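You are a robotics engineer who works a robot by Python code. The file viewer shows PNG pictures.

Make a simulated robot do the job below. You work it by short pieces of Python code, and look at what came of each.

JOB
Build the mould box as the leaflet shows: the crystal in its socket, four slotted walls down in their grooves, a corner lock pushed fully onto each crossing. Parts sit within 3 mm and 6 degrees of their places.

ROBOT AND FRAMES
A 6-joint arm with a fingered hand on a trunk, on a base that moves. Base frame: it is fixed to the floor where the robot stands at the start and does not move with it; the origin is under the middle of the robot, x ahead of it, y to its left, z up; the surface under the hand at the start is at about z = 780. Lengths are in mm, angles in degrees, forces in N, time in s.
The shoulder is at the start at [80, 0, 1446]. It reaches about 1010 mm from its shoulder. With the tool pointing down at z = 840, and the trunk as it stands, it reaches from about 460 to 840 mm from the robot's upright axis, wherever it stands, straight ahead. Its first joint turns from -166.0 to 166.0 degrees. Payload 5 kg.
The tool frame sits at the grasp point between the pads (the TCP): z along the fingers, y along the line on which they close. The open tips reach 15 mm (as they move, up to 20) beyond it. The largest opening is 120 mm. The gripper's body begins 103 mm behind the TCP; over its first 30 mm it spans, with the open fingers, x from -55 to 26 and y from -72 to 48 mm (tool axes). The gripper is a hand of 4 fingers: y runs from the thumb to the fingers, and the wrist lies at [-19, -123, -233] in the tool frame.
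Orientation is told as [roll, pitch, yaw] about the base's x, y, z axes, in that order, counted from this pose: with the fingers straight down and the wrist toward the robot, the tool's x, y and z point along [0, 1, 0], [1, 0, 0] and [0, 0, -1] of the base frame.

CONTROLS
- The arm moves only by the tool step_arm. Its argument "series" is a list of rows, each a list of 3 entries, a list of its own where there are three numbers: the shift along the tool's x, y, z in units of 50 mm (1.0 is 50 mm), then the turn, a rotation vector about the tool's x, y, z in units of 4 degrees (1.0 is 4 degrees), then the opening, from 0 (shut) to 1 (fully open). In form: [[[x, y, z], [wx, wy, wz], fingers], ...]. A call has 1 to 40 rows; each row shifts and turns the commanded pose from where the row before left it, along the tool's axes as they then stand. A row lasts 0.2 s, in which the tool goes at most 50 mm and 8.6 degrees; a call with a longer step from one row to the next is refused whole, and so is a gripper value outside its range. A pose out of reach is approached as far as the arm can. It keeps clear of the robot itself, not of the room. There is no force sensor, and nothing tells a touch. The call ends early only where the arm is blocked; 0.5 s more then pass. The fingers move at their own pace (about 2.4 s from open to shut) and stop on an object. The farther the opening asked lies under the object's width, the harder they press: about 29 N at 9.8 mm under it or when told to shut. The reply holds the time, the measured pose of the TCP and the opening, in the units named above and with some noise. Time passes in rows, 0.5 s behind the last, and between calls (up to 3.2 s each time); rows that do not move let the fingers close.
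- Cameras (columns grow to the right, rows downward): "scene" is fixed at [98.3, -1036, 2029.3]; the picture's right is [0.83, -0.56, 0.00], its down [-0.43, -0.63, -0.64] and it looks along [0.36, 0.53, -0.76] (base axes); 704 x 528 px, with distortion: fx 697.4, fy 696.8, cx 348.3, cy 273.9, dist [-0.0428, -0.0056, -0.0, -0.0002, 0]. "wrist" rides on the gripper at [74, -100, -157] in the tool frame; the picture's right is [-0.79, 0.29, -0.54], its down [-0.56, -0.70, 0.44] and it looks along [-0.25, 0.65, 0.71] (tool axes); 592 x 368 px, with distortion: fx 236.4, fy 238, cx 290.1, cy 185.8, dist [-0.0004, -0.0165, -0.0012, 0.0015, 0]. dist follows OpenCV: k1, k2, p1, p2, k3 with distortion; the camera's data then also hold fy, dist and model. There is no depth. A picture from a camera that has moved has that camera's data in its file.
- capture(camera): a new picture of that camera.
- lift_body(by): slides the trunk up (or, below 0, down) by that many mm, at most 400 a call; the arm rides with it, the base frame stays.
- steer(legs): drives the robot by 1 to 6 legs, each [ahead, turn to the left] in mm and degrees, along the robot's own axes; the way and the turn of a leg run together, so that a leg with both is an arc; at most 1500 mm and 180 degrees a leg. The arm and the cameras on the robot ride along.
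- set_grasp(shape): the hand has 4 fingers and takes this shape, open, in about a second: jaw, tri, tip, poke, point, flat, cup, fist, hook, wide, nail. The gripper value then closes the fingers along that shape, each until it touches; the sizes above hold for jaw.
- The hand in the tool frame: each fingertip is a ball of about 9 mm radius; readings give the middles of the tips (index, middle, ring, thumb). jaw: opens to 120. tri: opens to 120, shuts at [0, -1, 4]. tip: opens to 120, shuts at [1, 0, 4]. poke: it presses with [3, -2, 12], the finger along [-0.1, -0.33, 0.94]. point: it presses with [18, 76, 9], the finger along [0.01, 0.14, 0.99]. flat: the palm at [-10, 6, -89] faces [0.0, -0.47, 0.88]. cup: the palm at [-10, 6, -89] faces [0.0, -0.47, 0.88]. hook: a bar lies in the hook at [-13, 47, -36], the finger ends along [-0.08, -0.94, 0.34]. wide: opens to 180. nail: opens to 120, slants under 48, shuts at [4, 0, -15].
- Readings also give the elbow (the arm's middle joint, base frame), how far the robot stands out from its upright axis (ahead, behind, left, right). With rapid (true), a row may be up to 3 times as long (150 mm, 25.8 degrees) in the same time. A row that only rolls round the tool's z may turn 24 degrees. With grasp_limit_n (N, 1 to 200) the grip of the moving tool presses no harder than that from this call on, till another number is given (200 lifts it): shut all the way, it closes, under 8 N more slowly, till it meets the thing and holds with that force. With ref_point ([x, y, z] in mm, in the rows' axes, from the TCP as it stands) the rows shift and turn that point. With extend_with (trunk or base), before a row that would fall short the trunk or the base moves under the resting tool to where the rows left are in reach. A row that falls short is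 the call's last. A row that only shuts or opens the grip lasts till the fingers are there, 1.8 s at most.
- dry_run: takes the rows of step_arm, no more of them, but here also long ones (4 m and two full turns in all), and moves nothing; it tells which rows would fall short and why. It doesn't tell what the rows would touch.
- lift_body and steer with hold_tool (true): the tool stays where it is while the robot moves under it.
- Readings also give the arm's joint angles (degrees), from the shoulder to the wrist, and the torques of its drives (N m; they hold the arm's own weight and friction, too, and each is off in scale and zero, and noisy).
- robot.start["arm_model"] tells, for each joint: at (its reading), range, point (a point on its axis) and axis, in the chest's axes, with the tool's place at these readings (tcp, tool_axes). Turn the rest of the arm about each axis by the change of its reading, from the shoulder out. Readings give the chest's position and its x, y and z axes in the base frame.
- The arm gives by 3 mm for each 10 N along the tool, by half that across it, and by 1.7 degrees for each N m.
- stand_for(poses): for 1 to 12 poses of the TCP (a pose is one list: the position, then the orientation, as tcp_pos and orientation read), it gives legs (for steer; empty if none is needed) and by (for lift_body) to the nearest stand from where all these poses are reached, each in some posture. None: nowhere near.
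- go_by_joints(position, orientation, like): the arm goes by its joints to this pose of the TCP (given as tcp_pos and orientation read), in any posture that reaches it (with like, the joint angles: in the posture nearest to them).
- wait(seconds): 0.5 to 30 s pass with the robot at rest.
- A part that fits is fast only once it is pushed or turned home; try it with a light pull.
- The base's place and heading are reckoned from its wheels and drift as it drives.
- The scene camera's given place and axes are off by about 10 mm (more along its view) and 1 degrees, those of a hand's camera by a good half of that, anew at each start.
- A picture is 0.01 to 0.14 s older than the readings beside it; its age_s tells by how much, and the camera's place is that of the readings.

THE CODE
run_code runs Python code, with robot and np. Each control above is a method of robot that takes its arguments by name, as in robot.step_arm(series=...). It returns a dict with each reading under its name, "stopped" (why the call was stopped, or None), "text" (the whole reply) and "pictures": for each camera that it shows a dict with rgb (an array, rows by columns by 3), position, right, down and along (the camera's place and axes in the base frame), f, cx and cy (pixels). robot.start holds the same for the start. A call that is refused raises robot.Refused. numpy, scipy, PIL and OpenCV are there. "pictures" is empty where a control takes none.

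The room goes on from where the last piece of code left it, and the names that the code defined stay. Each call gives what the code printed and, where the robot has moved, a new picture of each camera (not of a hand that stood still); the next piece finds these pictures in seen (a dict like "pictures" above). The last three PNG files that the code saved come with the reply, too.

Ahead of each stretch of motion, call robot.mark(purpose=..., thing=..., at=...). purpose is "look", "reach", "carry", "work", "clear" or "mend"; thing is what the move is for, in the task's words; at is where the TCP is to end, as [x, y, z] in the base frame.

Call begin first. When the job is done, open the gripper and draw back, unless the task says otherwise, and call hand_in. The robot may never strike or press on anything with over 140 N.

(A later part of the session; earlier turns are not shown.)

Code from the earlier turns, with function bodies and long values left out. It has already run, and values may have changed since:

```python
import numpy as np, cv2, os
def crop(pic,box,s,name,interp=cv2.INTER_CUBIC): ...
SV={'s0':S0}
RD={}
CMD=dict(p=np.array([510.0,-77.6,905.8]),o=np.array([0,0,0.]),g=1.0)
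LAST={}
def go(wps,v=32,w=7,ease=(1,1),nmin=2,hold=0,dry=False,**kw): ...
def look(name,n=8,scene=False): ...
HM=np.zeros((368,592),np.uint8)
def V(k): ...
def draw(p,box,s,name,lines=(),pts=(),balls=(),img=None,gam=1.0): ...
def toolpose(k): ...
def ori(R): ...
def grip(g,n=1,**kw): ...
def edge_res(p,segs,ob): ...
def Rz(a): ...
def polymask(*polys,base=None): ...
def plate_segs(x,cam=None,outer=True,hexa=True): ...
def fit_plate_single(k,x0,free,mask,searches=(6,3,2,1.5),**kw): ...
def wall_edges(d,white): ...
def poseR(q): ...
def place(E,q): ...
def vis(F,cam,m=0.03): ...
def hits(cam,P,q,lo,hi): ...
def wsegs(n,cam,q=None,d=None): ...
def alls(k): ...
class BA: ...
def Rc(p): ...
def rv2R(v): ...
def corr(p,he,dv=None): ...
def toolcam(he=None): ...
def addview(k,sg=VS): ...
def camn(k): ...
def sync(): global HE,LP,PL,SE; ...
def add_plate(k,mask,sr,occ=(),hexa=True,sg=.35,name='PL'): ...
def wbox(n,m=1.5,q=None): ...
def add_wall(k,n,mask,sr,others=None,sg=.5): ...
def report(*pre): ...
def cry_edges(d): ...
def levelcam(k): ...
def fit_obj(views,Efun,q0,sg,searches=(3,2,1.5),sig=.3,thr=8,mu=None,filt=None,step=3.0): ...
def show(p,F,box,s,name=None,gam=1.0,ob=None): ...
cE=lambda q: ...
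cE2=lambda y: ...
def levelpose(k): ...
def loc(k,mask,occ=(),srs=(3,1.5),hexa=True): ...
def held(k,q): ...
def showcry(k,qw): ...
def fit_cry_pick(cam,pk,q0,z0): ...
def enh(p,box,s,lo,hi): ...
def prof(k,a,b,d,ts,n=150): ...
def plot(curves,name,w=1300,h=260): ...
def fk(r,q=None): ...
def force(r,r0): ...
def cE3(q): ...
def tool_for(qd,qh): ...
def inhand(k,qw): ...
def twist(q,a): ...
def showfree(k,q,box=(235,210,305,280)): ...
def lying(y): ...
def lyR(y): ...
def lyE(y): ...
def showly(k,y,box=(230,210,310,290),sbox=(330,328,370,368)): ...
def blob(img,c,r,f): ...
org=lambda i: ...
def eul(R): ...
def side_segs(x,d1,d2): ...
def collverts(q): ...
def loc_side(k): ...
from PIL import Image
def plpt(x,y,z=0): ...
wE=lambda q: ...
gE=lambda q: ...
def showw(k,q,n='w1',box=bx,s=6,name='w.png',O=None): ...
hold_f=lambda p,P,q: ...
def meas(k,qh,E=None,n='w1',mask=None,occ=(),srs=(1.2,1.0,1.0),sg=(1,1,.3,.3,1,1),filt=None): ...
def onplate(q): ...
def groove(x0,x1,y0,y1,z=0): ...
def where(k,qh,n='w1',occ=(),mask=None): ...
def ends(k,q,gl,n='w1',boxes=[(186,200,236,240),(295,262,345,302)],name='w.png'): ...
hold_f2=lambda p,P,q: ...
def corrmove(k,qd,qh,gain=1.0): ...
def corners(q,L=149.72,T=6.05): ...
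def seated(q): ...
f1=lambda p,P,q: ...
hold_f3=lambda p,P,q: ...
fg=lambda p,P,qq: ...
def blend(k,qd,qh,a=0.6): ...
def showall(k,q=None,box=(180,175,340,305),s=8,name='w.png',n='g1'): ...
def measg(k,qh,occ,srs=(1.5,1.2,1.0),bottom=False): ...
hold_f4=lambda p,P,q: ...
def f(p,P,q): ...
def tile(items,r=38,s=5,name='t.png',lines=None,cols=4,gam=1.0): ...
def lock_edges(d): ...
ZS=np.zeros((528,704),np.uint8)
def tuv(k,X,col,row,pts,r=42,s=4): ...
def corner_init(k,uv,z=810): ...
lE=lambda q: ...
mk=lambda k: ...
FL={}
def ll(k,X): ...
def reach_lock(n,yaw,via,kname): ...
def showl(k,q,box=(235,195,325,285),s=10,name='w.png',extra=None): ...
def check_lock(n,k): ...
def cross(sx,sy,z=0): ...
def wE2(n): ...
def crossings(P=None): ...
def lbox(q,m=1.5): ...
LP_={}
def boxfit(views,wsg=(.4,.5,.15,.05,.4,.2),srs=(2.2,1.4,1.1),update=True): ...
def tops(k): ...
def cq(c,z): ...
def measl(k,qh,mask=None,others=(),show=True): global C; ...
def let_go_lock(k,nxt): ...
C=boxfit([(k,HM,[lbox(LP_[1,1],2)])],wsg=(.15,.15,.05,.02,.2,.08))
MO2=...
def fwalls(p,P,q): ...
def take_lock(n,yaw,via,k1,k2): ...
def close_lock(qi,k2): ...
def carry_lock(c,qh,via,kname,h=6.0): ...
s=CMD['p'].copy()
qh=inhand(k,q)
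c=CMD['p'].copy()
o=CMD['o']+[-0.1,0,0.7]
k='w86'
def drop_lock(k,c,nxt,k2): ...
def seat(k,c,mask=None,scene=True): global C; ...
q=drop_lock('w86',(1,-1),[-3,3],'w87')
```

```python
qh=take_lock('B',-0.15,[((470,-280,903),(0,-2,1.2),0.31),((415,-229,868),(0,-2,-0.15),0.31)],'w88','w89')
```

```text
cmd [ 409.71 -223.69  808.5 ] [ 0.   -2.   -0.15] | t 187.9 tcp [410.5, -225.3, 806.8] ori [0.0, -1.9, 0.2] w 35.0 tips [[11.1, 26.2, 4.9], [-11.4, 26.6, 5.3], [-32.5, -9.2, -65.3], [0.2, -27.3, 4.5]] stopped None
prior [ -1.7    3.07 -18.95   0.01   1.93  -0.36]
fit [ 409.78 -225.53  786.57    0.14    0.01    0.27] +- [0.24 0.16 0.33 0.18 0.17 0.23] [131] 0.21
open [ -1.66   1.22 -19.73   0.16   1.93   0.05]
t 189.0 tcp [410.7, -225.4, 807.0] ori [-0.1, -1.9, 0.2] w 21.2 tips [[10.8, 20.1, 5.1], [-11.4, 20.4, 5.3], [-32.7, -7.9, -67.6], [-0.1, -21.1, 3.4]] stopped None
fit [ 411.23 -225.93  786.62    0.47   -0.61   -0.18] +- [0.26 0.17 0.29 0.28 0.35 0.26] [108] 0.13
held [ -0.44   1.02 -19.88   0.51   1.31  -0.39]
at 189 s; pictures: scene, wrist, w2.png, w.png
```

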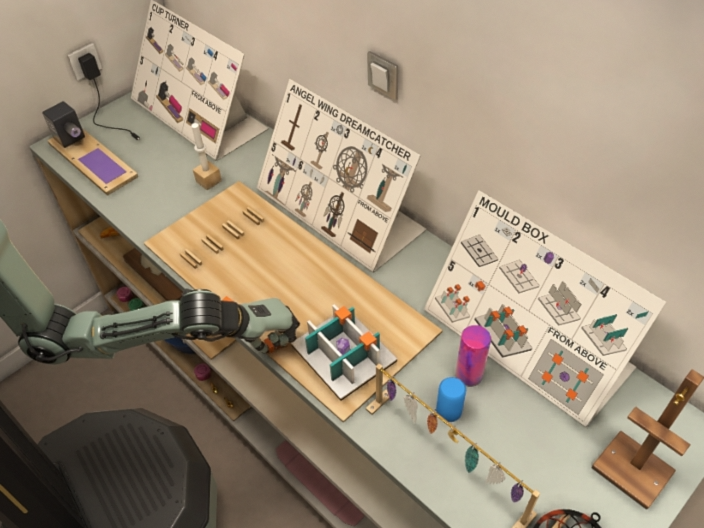

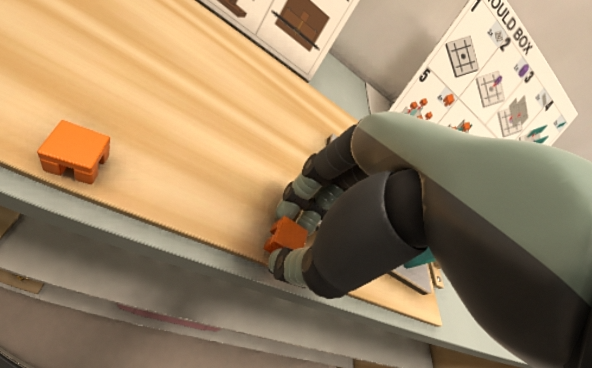

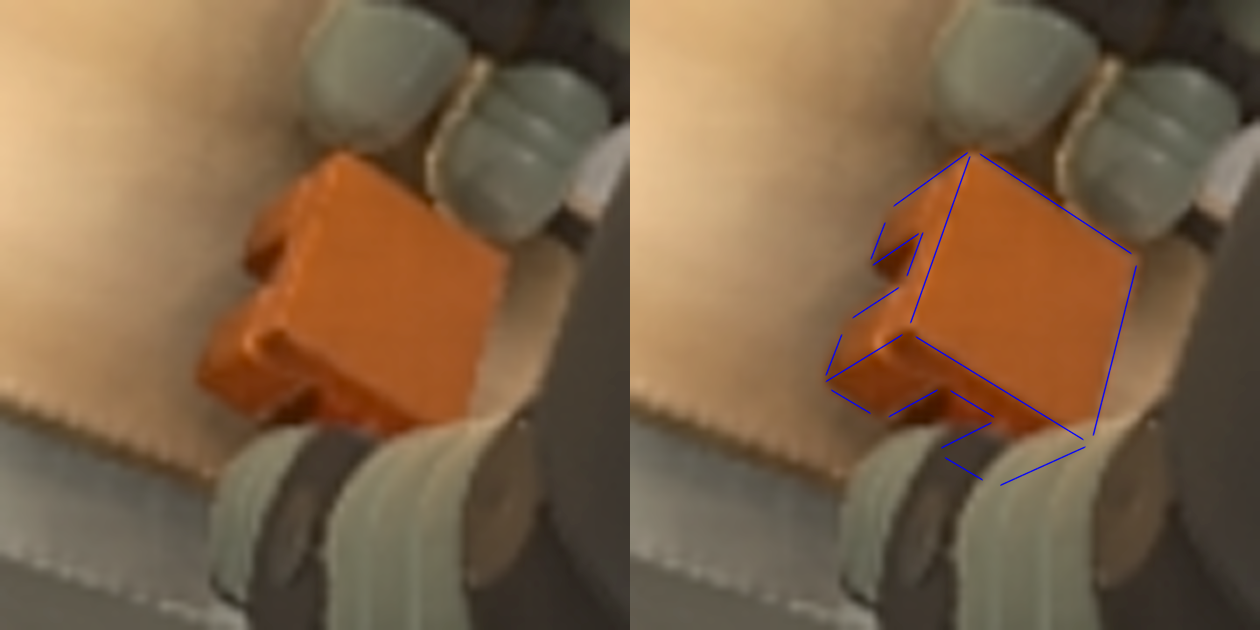

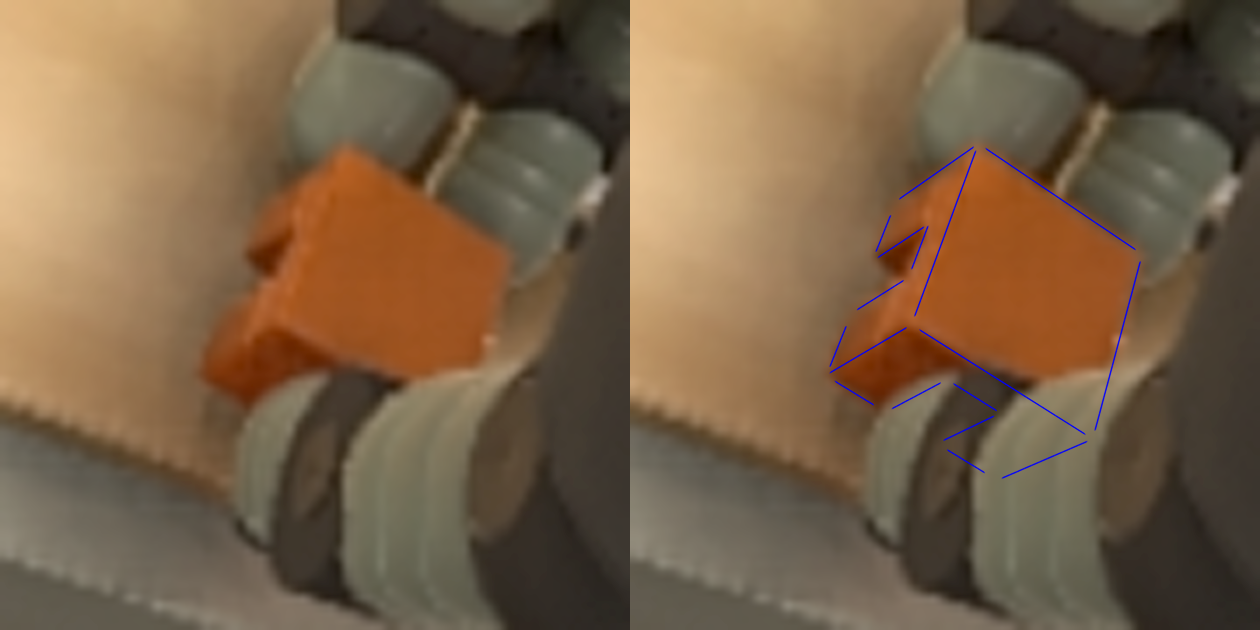

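```python
FL['A']=fit_obj([(V(k),HM) for k in ['w88','w89']]+[(V('S:w74'),ZS),(V('S:w87'),ZS)],lE,FL['A'],[3,3,.4,.02,.02,4],searches=(3,2,1.5),step=1.5,mu=np.r_[FL['A'][:2],787.5,0,0,18])
s=CMD['p'].copy()
q=carry_lock((-1,-1),qh+[0,0,0,0,0.5,0],lambda p,o:[(s+[0,0,32],(0,-2,0),0),((428,-258,892),(0,-2,1),0),(p+[-10,20,18],o,0)],'w90')
k='w90';draw(V(k),(130,130,380,368),5,'w2.png',lines=tops(k));
```

```text
fit [382.83 -75.32 786.71  -0.    -0.01  18.15] +- [0.06 0.06 0.12 0.02 0.02 0.09] [181, 181, 24, 10] 0.16
[ 491.41 -375.98  884.05] [-0.52 -1.81  3.31]
cmd [ 491.41 -375.98  884.05] [-0.52 -1.81  3.31] | t 191.7 tcp [490.2, -375.4, 885.9] ori [-0.4, -2.2, 3.5] w 20.4 tips [[10.4, 19.4, 4.9], [-10.8, 18.9, 4.4], [-32.7, -6.3, -78.2], [-0.1, -21.1, 3.4]] stopped None
plw90 112 0.09 | w1w90 86 0.15 | w2w90 126 0.12 | g1w90 19 0.07 | g2w90 88 0.14 | 
w90 tool [ 490.88 -376.19  884.24] [-0.34 -2.06  3.44]
{(1, -1): [32.88, -42.3, 56.11], (1, 1): [33.02, 41.94, 56.03], (-1, -1): [-32.97, -42.21, 56.08], (-1, 1): [-32.91, 41.99, 56.0]}
fit [ 490.84 -375.13  864.31    0.88   -0.73    2.98] +- [0.2  0.13 0.21 0.3  0.35 0.25] [109] 0.16
inhand [ -0.7    1.18 -19.91   1.21   1.33  -0.45] plate [-34.   -42.24  62.23   0.88  -0.73   0.08] prior [-33.74 -42.4   62.26   0.19  -0.25   0.13]
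at 192 s; pictures: scene, wrist, w.png, w2.png
```

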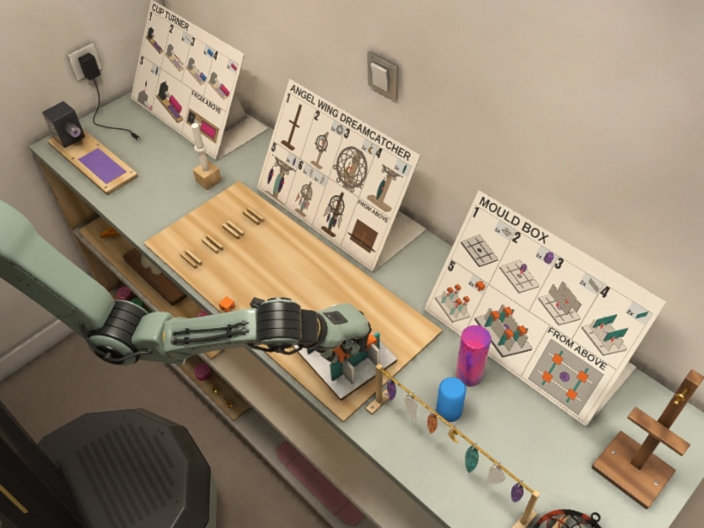

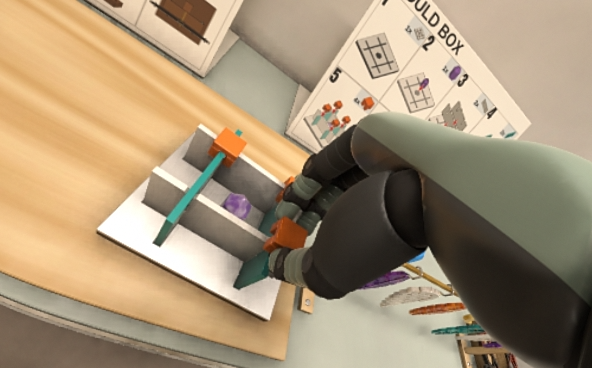

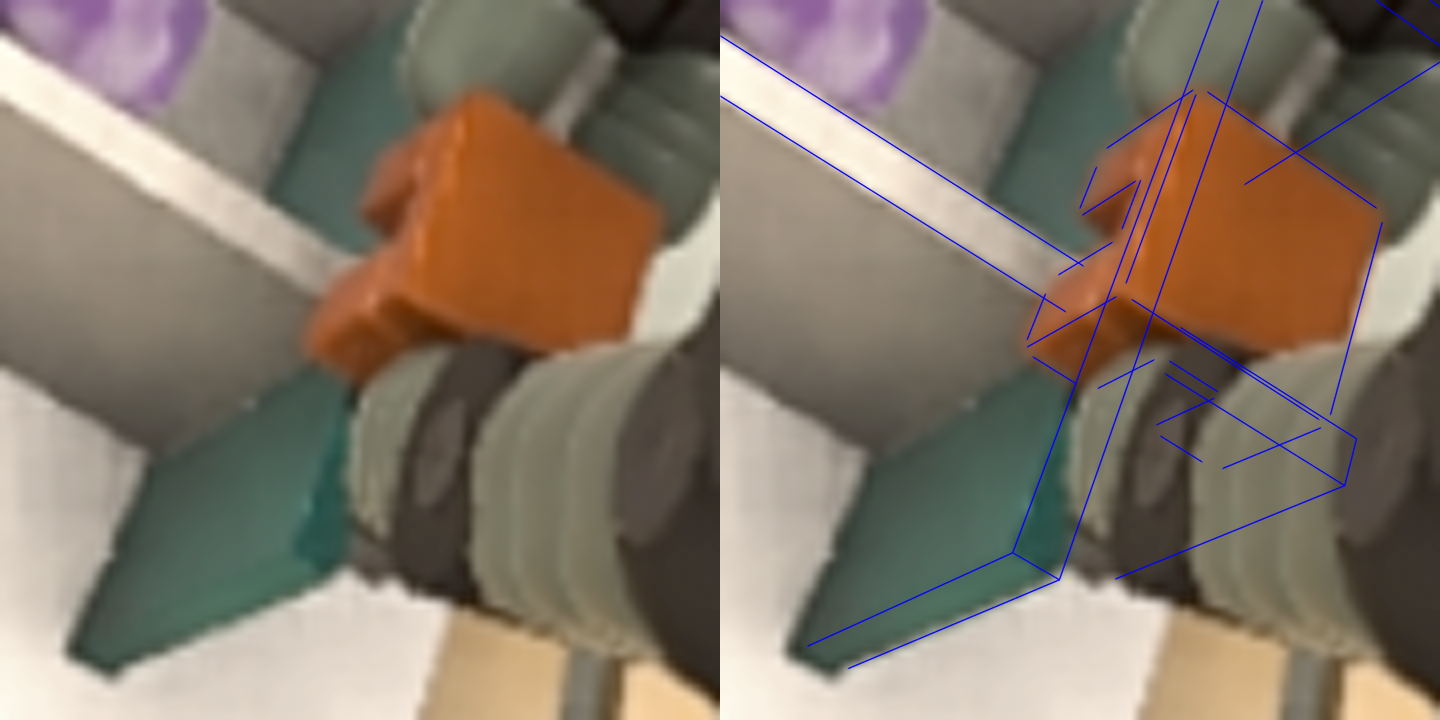

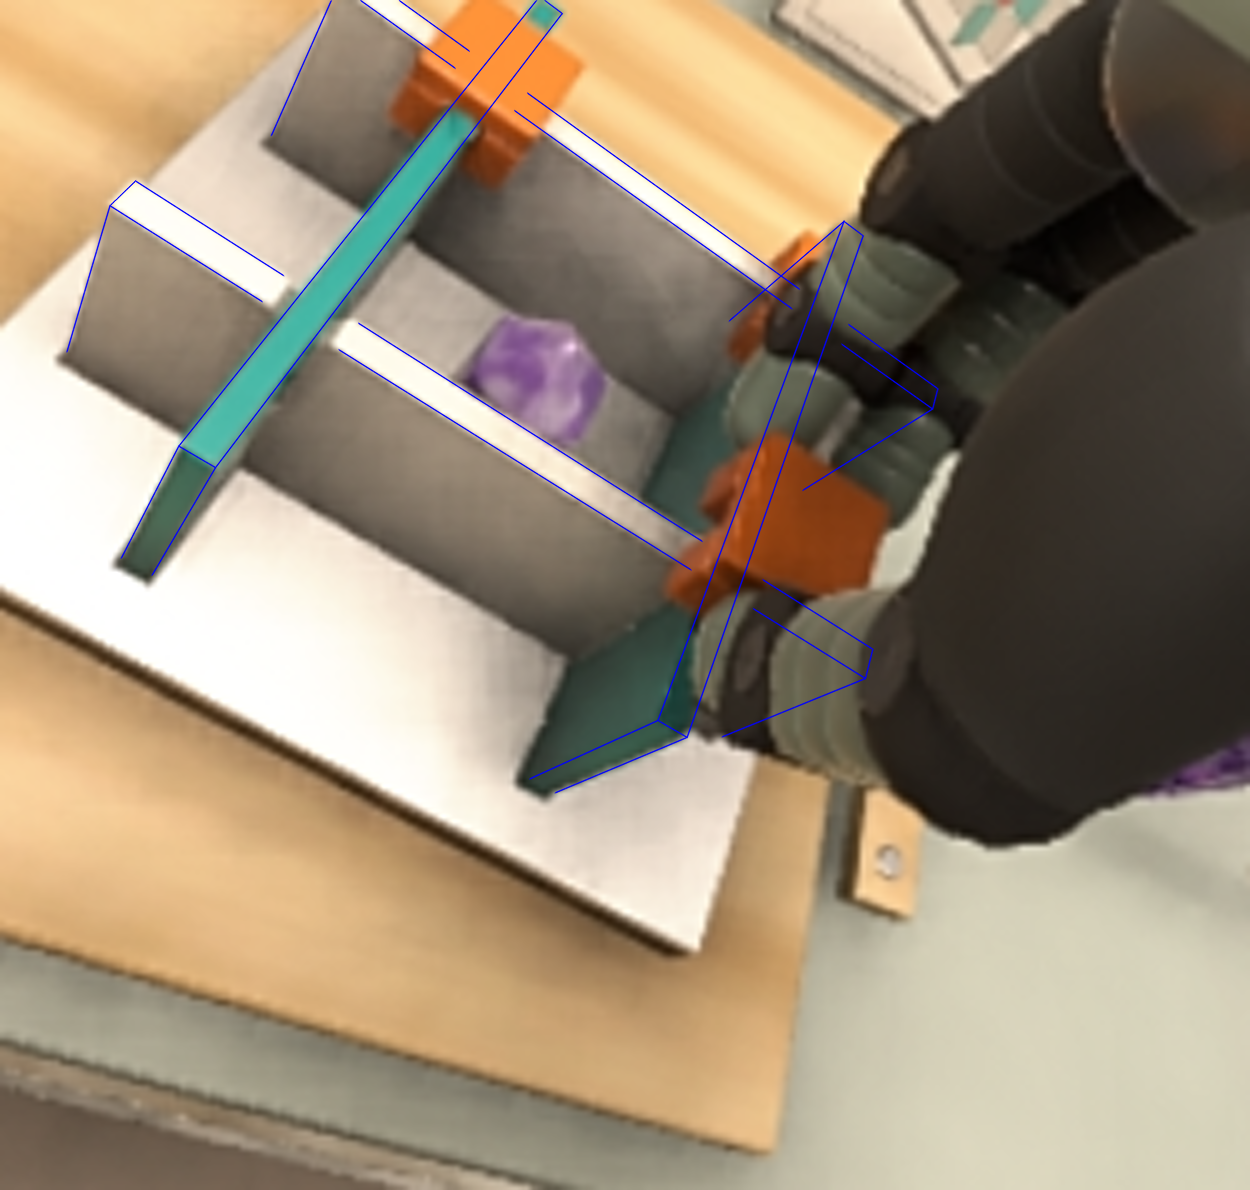

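```python
qh=inhand(k,q)
c=CMD['p'].copy();o=CMD['o']+[-0.5,1.2,0]
go([(c+[1.3,0.15,-3.5],o,0),(np.r_[c[:2]+[1.3,0.15],873.0],o,0)],v=3,w=1)
look('w91',scene=True);k='w91';print('F',force(LAST['r'],RD['w90']))
q=measl(k,qh,others=[lbox(x,2) for x in LP_.values()])
```

```text
cmd [ 492.71 -375.83  873.  ] [-1.02 -0.61  3.31] | t 193.4 tcp [492.9, -376.0, 875.1] ori [-1.1, -0.7, 3.4] w 20.3 tips [[10.4, 19.4, 4.9], [-10.8, 18.9, 4.4], [-32.7, -6.3, -78.2], [-0.1, -21.1, 3.4]] stopped None
F [0.66 0.37 3.42]
plw91 111 0.06 | w1w91 89 0.12 | w2w91 129 0.09 | g1w91 22 0.12 | g2w91 85 0.14 | 
w91 tool [ 492.46 -376.9   874.76] [-0.98 -0.63  3.37]
{(1, -1): [32.91, -42.51, 56.11], (1, 1): [33.04, 42.1, 56.03], (-1, -1): [-33.13, -42.46, 56.08], (-1, 1): [-33.04, 42.14, 56.01]}
fit [ 491.9  -375.76  854.78    1.42    0.77    3.18] +- [0.19 0.13 0.21 0.28 0.34 0.25] [111] 0.16
inhand [ -0.72   1.51 -19.94   2.39   1.4   -0.16] plate [-32.97 -42.92  52.7    1.42   0.77   0.28] prior [-32.95 -43.26  52.74   0.24   0.69  -0.  ]
at 193 s; pictures: scene, wrist, w.png
```

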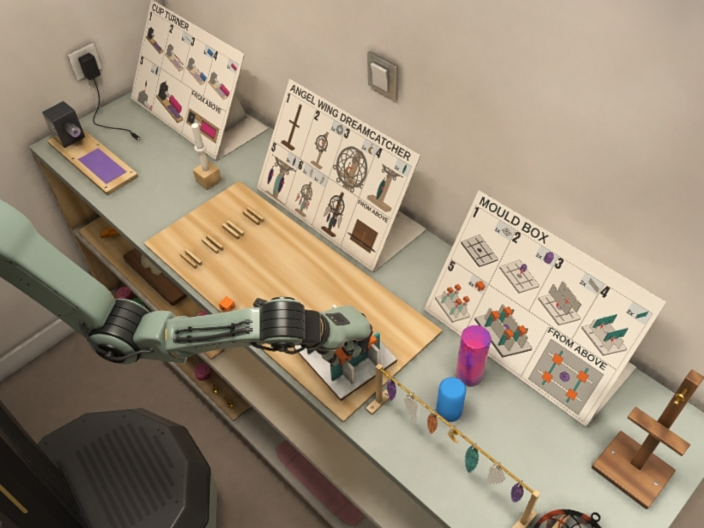

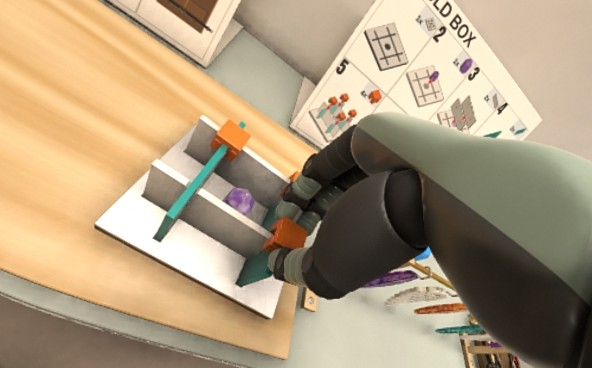

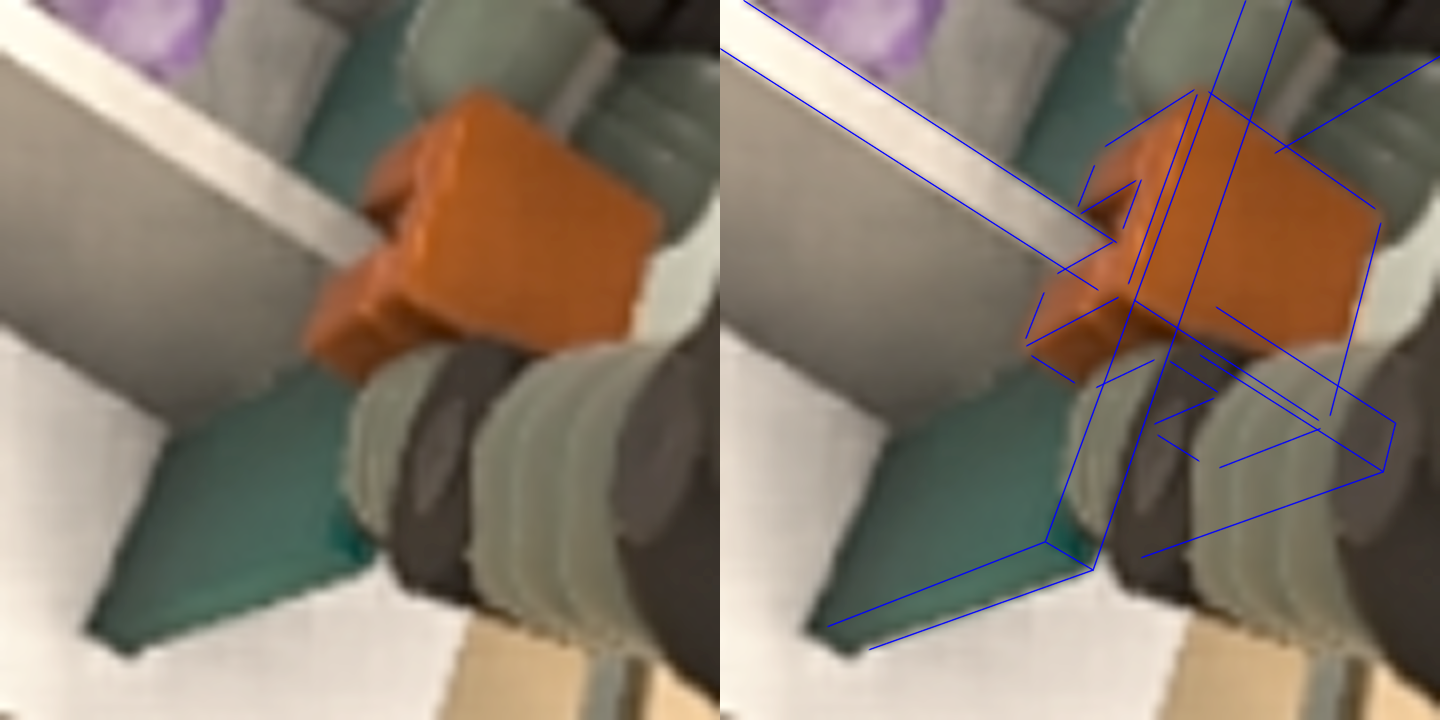

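```python
robot.mark(purpose='clear',thing='corner lock',at=[490,-372,900])
go([(CMD['p']+[0,0.5,1.5],CMD['o'],0)],nmin=1,v=8,ease=(0,0))
q=drop_lock('w91',(-1,-1),[-3,4],'w92')
```

```text
cmd [ 492.71 -375.33  874.5 ] [-1.02 -0.61  3.31] | t 193.8 tcp [492.8, -375.9, 875.2] ori [-1.1, -0.7, 3.4] w 20.3 tips [[10.4, 19.4, 4.9], [-10.8, 18.9, 4.4], [-32.7, -6.3, -78.2], [-0.1, -21.1, 3.4]] stopped None
t 195.4 tcp [492.8, -376.1, 874.9] ori [-1.0, -0.9, 3.3] w 34.2 tips [[10.8, 26.6, 4.8], [-11.8, 27.1, 4.5], [-34.0, -8.4, -66.0], [0.2, -27.6, 4.1]] stopped None
cmd [ 489.71 -371.33  899.5 ] [-0.51 -0.61  3.31] | t 196.4 tcp [488.3, -372.6, 898.8] ori [-0.4, -0.8, 3.5] w 35.3 tips [[11.6, 27.9, 4.9], [-10.7, 27.3, 3.6], [-34.0, -8.4, -66.0], [0.2, -27.6, 4.1]] stopped None
plw92 90 0.07 | w1w92 81 0.12 | w2w92 111 0.12 | g1w92 4 0.22 | g2w92 83 0.14 | 
w92 tool [ 489.29 -373.21  898.96] [-0.38 -0.77  3.41]
{(1, -1): [32.86, -42.49, 56.11], (1, 1): [32.99, 42.03, 56.04], (-1, -1): [-33.01, -42.44, 56.08], (-1, 1): [-32.95, 42.05, 56.01]}
fit [ 492.3  -374.97  843.43   -0.8    -0.45    2.99] +- [0.23 0.17 0.36 0.4  0.37 0.32] [92] 0.18
seat (-1, -1) [-32.52 -42.15  41.34  -0.8   -0.45   0.09]
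at 196 s; pictures: scene, wrist, w.png, s.png
```

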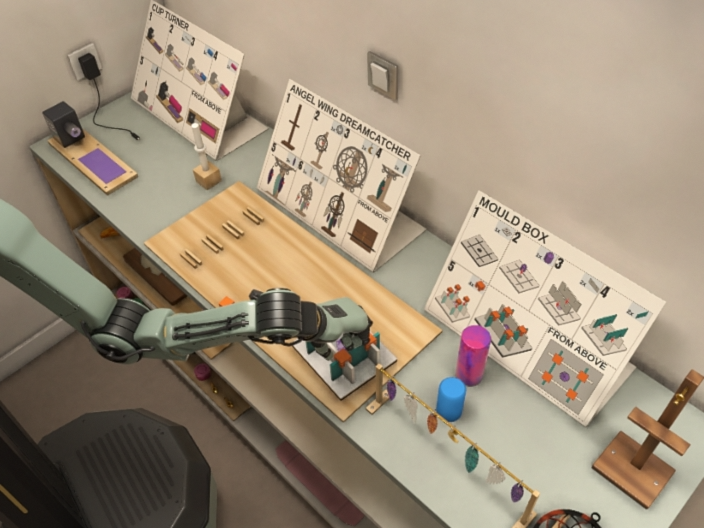

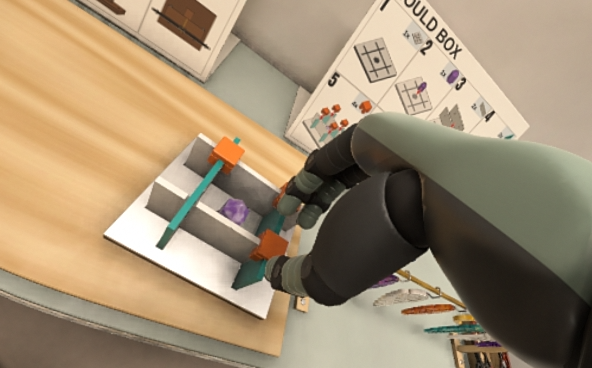

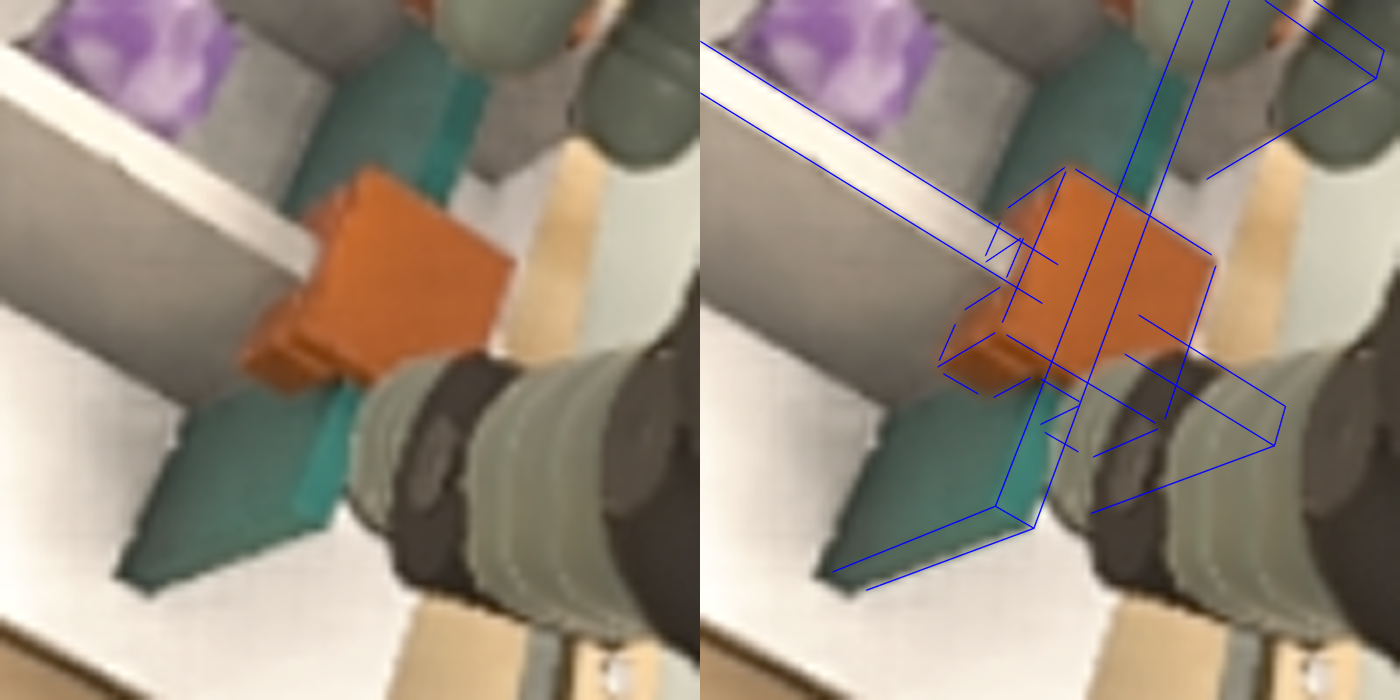

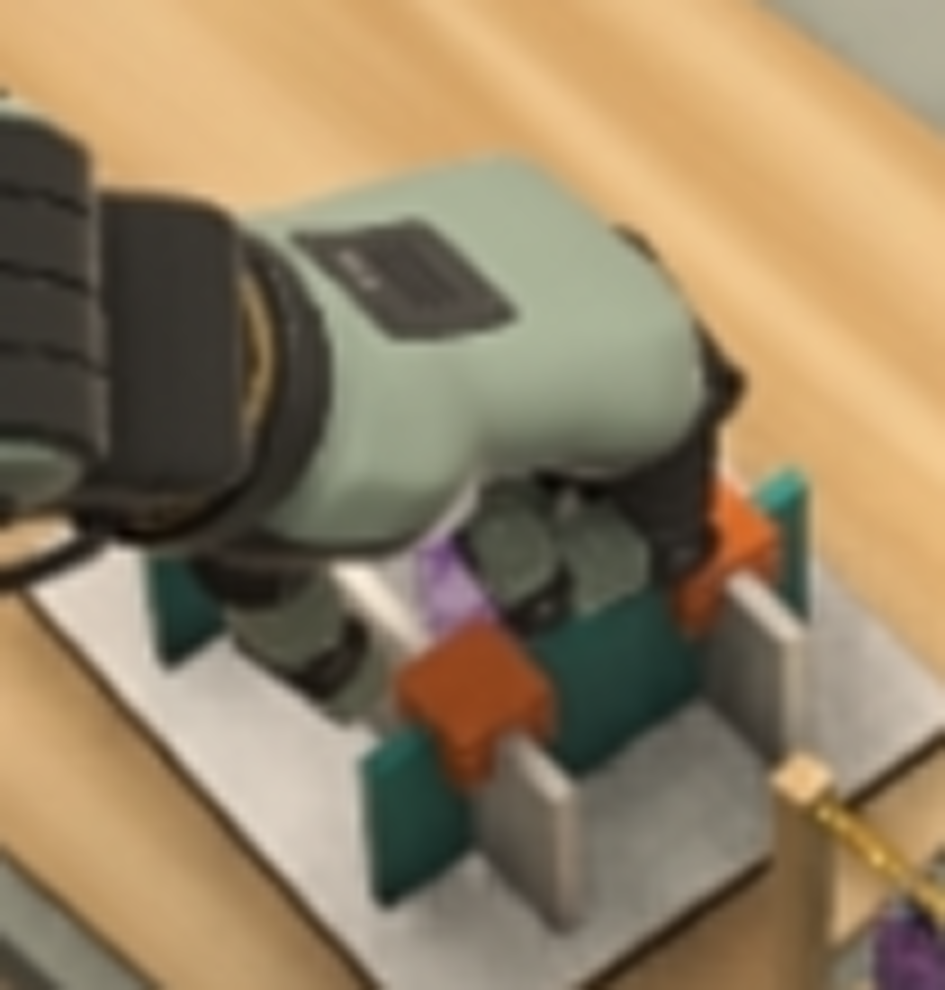

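```python
FL['A'][:2]=[382.8,-74.8]
qh=take_lock('A',18.1,[((445,-230,905),(0,-1.5,10),0.31),((389,-90,868),(0,-2,17.5),0.31)],'w93','w94')
```

```text
cmd [382.8 -74.8 808.5] [ 0.  -2.  18.1] | t 200.3 tcp [378.9, -75.1, 808.6] ori [0.1, -1.9, 18.1] w 36.0 tips [[11.6, 27.9, 4.9], [-10.9, 27.7, 5.1], [-34.0, -8.4, -66.0], [0.1, -29.7, 2.9]] stopped None
prior [  1.89  -0.53 -20.59  -0.08   1.8   -0.  ]
fit [383.85 -74.64 787.72  -0.15  -0.07  17.98] +- [0.28 0.09 0.31 0.18 0.16 0.24] [140] 0.17
open [  2.97  -0.71 -19.62  -0.23   1.74  -0.18]
t 201.4 tcp [379.0, -75.2, 808.7] ori [0.1, -1.9, 18.1] w 22.5 tips [[11.1, 18.7, 5.3], [-10.3, 20.6, 4.1], [-32.8, -8.0, -67.4], [0.6, -21.6, 3.3]] stopped None
fit [380.68 -76.94 788.12  -1.73   0.75  22.68] +- [0.31 0.11 0.3  0.28 0.46 0.28] [103] 0.17
held [ -0.77  -1.86 -19.23  -1.66   2.58   4.54]
at 201 s; pictures: scene, wrist, w2.png, w.png
```

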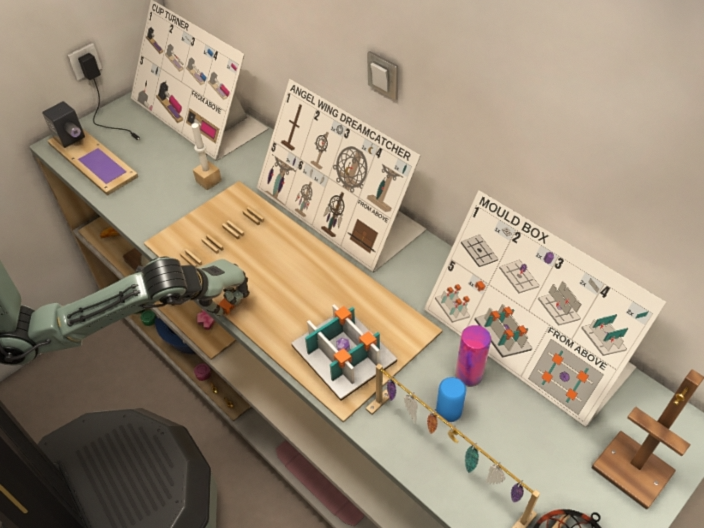

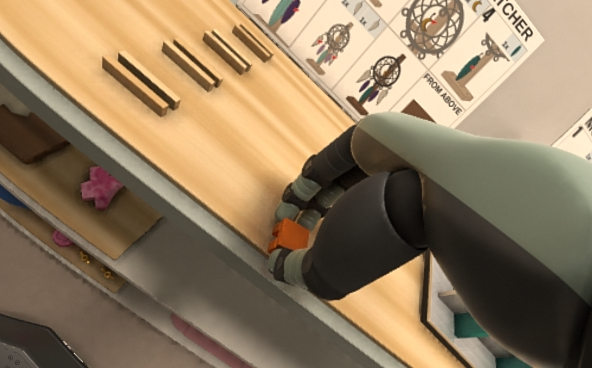

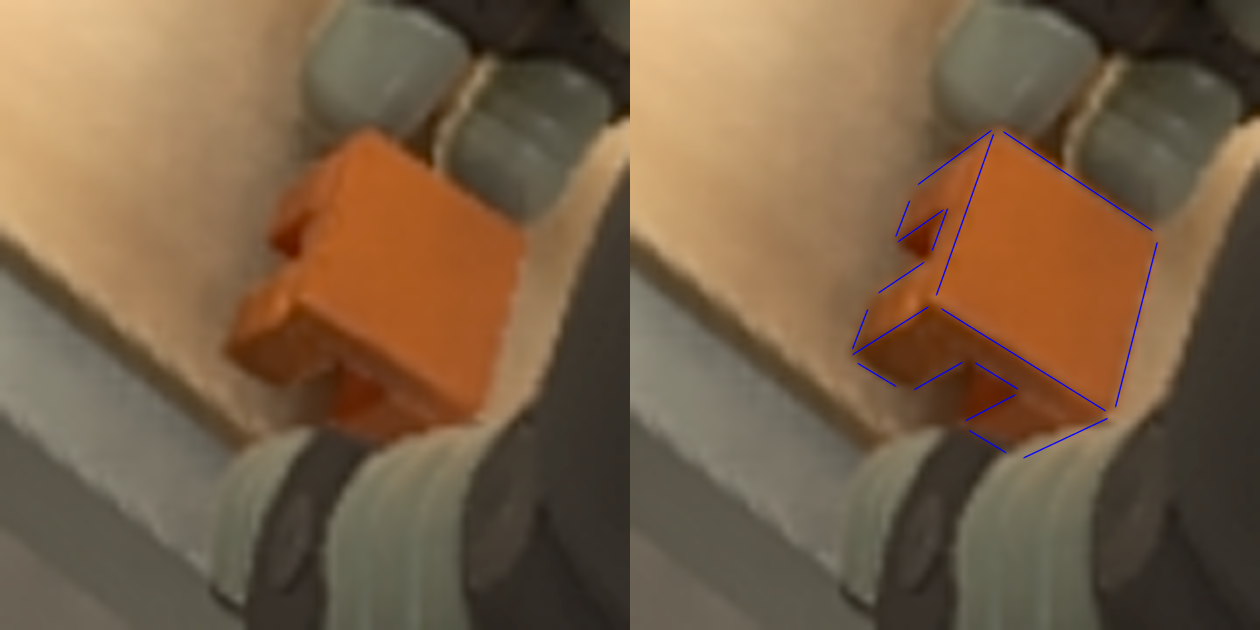

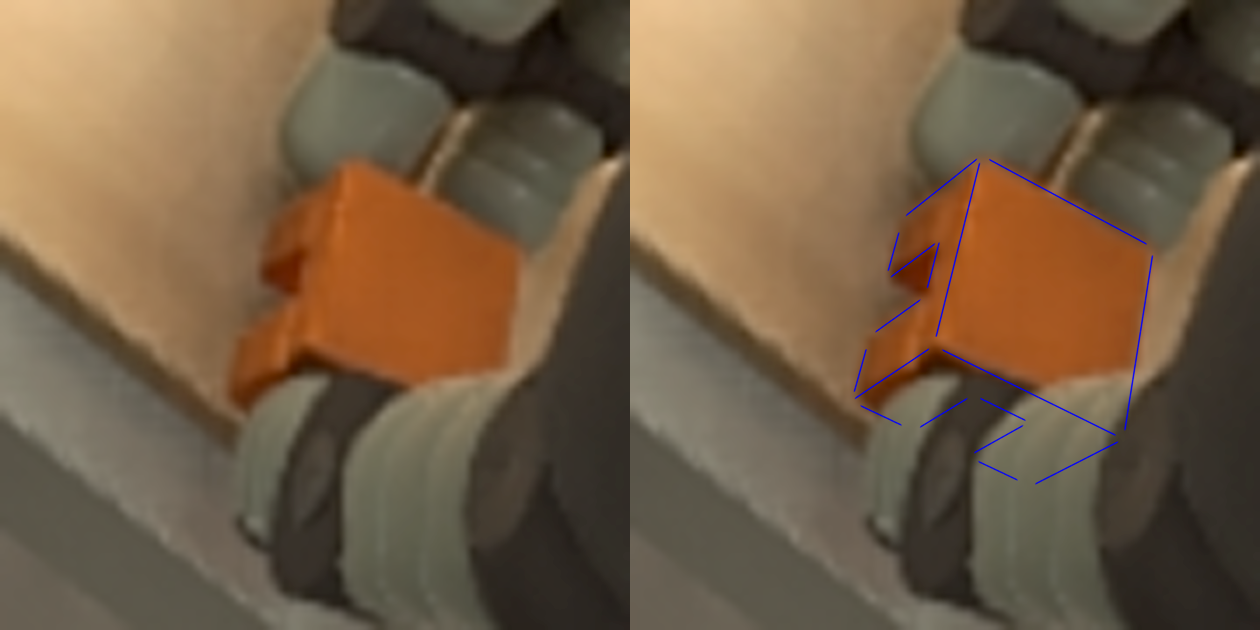

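```python
s=CMD['p'].copy()
qh=qh+[0.4,-0.3,-0.8,0.8,0,0]
q=carry_lock((-1,1),qh,lambda p,o:[(s+[0,0,30],(0,-2,17),0),((415,-150,892),(0.3,-2.2,10),0),(p+[-12,25,18],o,0)],'w95')
k='w95';F=lE(q);v=V('S:'+k);Image.fromarray(np.hstack([draw(v,(298,308,338,348),18,None),draw(v,(298,308,338,348),18,None,lines=np.concatenate([F[vis(F,v['position'])][:,:2],tops('S:'+k)]))])).save('s.png')
```

```text
[ 487.17 -289.09  884.16] [ 1.06 -2.5  -1.68]
cmd [ 487.17 -289.09  884.16] [ 1.06 -2.5  -1.68] | t 204.6 tcp [486.2, -288.9, 884.2] ori [1.1, -2.7, -1.4] w 22.4 tips [[10.7, 18.0, 5.4], [-10.3, 20.6, 4.1], [-32.8, -5.6, -77.0], [0.6, -21.6, 3.3]] stopped None
plw95 105 0.09 | w1w95 33 0.12 | w2w95 53 0.11 | g1w95 37 0.16 | g2w95 14 0.08 | 
w95 tool [ 486.49 -288.88  885.22] [ 1.08 -2.5  -1.36]
{(1, -1): [32.85, -42.46, 56.1], (1, 1): [32.99, 42.01, 56.04], (-1, -1): [-33.04, -42.42, 56.08], (-1, 1): [-33.01, 42.03, 56.01]}
fit [ 487.38 -290.56  865.15    1.42   -0.03    3.6 ] +- [0.21 0.14 0.22 0.26 0.41 0.23] [101] 0.14
inhand [  0.05  -2.04 -20.05   0.56   2.56   4.91] plate [-33.16  42.4   63.07   1.42  -0.03   0.7 ] prior [-33.6   42.31  63.07   0.02  -0.     0.32]
at 205 s; pictures: scene, wrist, w.png, s.png
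```

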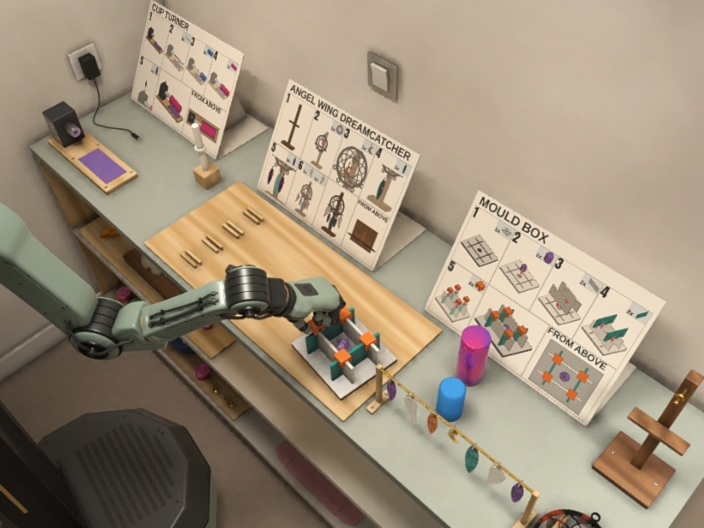

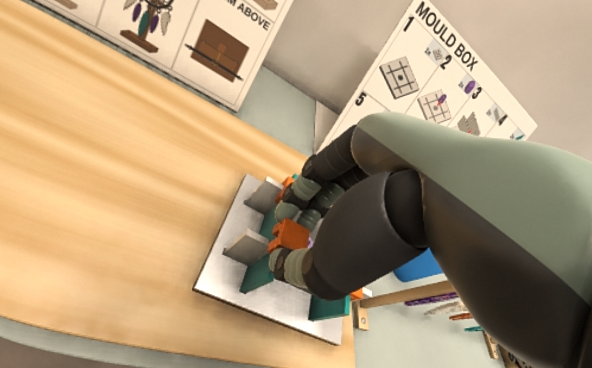

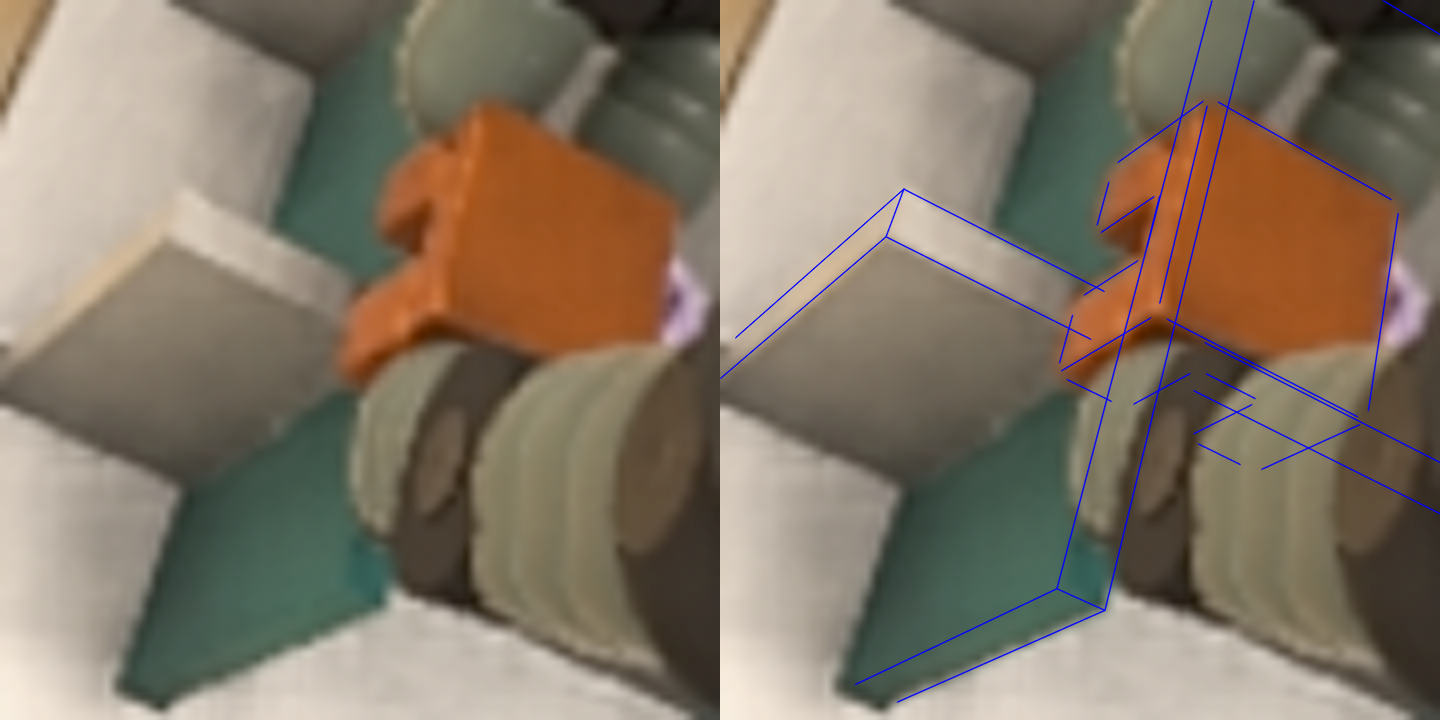

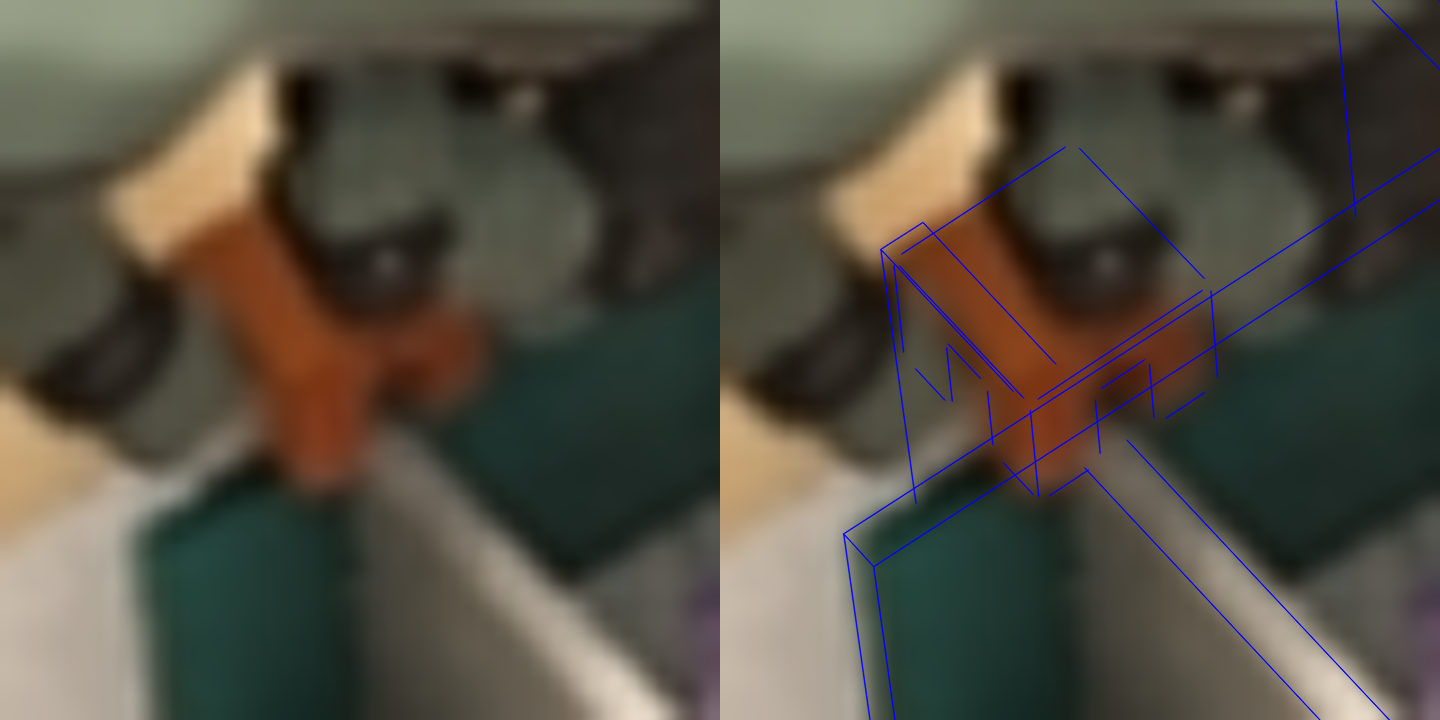

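```python
qh=inhand(k,q)
c=CMD['p'].copy();o=CMD['o']+[-0.6,1.2,-0.4]
go([(c+[0.7,0.1,-3.5],o,0),(np.r_[c[:2]+[0.7,0.1],873.3],o,0)],v=3,w=1)
look('w96',scene=True);k='w96';print('F',force(LAST['r'],RD['w95']))
q=measl(k,qh,others=[lbox(x,2) for x in LP_.values()])
```

```text
cmd [ 487.87 -288.99  873.3 ] [ 0.46 -1.3  -2.08] | t 205.9 tcp [487.5, -290.0, 873.3] ori [0.7, -1.4, -2.0] w 23.0 tips [[10.7, 18.0, 5.4], [-12.5, 20.0, 3.8], [-33.1, -4.8, -77.3], [0.6, -21.6, 3.3]] stopped None
F [-1.11  2.11  1.55]
plw96 106 0.08 | w1w96 32 0.09 | w2w96 57 0.11 | g1w96 31 0.12 | g2w96 20 0.12 | 
w96 tool [ 487.64 -289.38  874.05] [ 0.65 -1.33 -1.83]
{(1, -1): [32.81, -42.62, 56.11], (1, 1): [32.94, 41.98, 56.04], (-1, -1): [-33.17, -42.6, 56.08], (-1, 1): [-33.17, 41.98, 56.02]}
fit [ 487.98 -291.32  853.98    0.63    1.53    2.09] +- [0.2  0.14 0.22 0.26 0.38 0.24] [106] 0.12
inhand [ -0.06  -2.16 -20.05   0.07   2.9    3.89] plate [-32.6   41.6   51.89   0.63   1.53  -0.81] prior [-32.48  41.72  51.9    1.09   1.17   0.2 ]
at 206 s; pictures: scene, wrist, w.png
```

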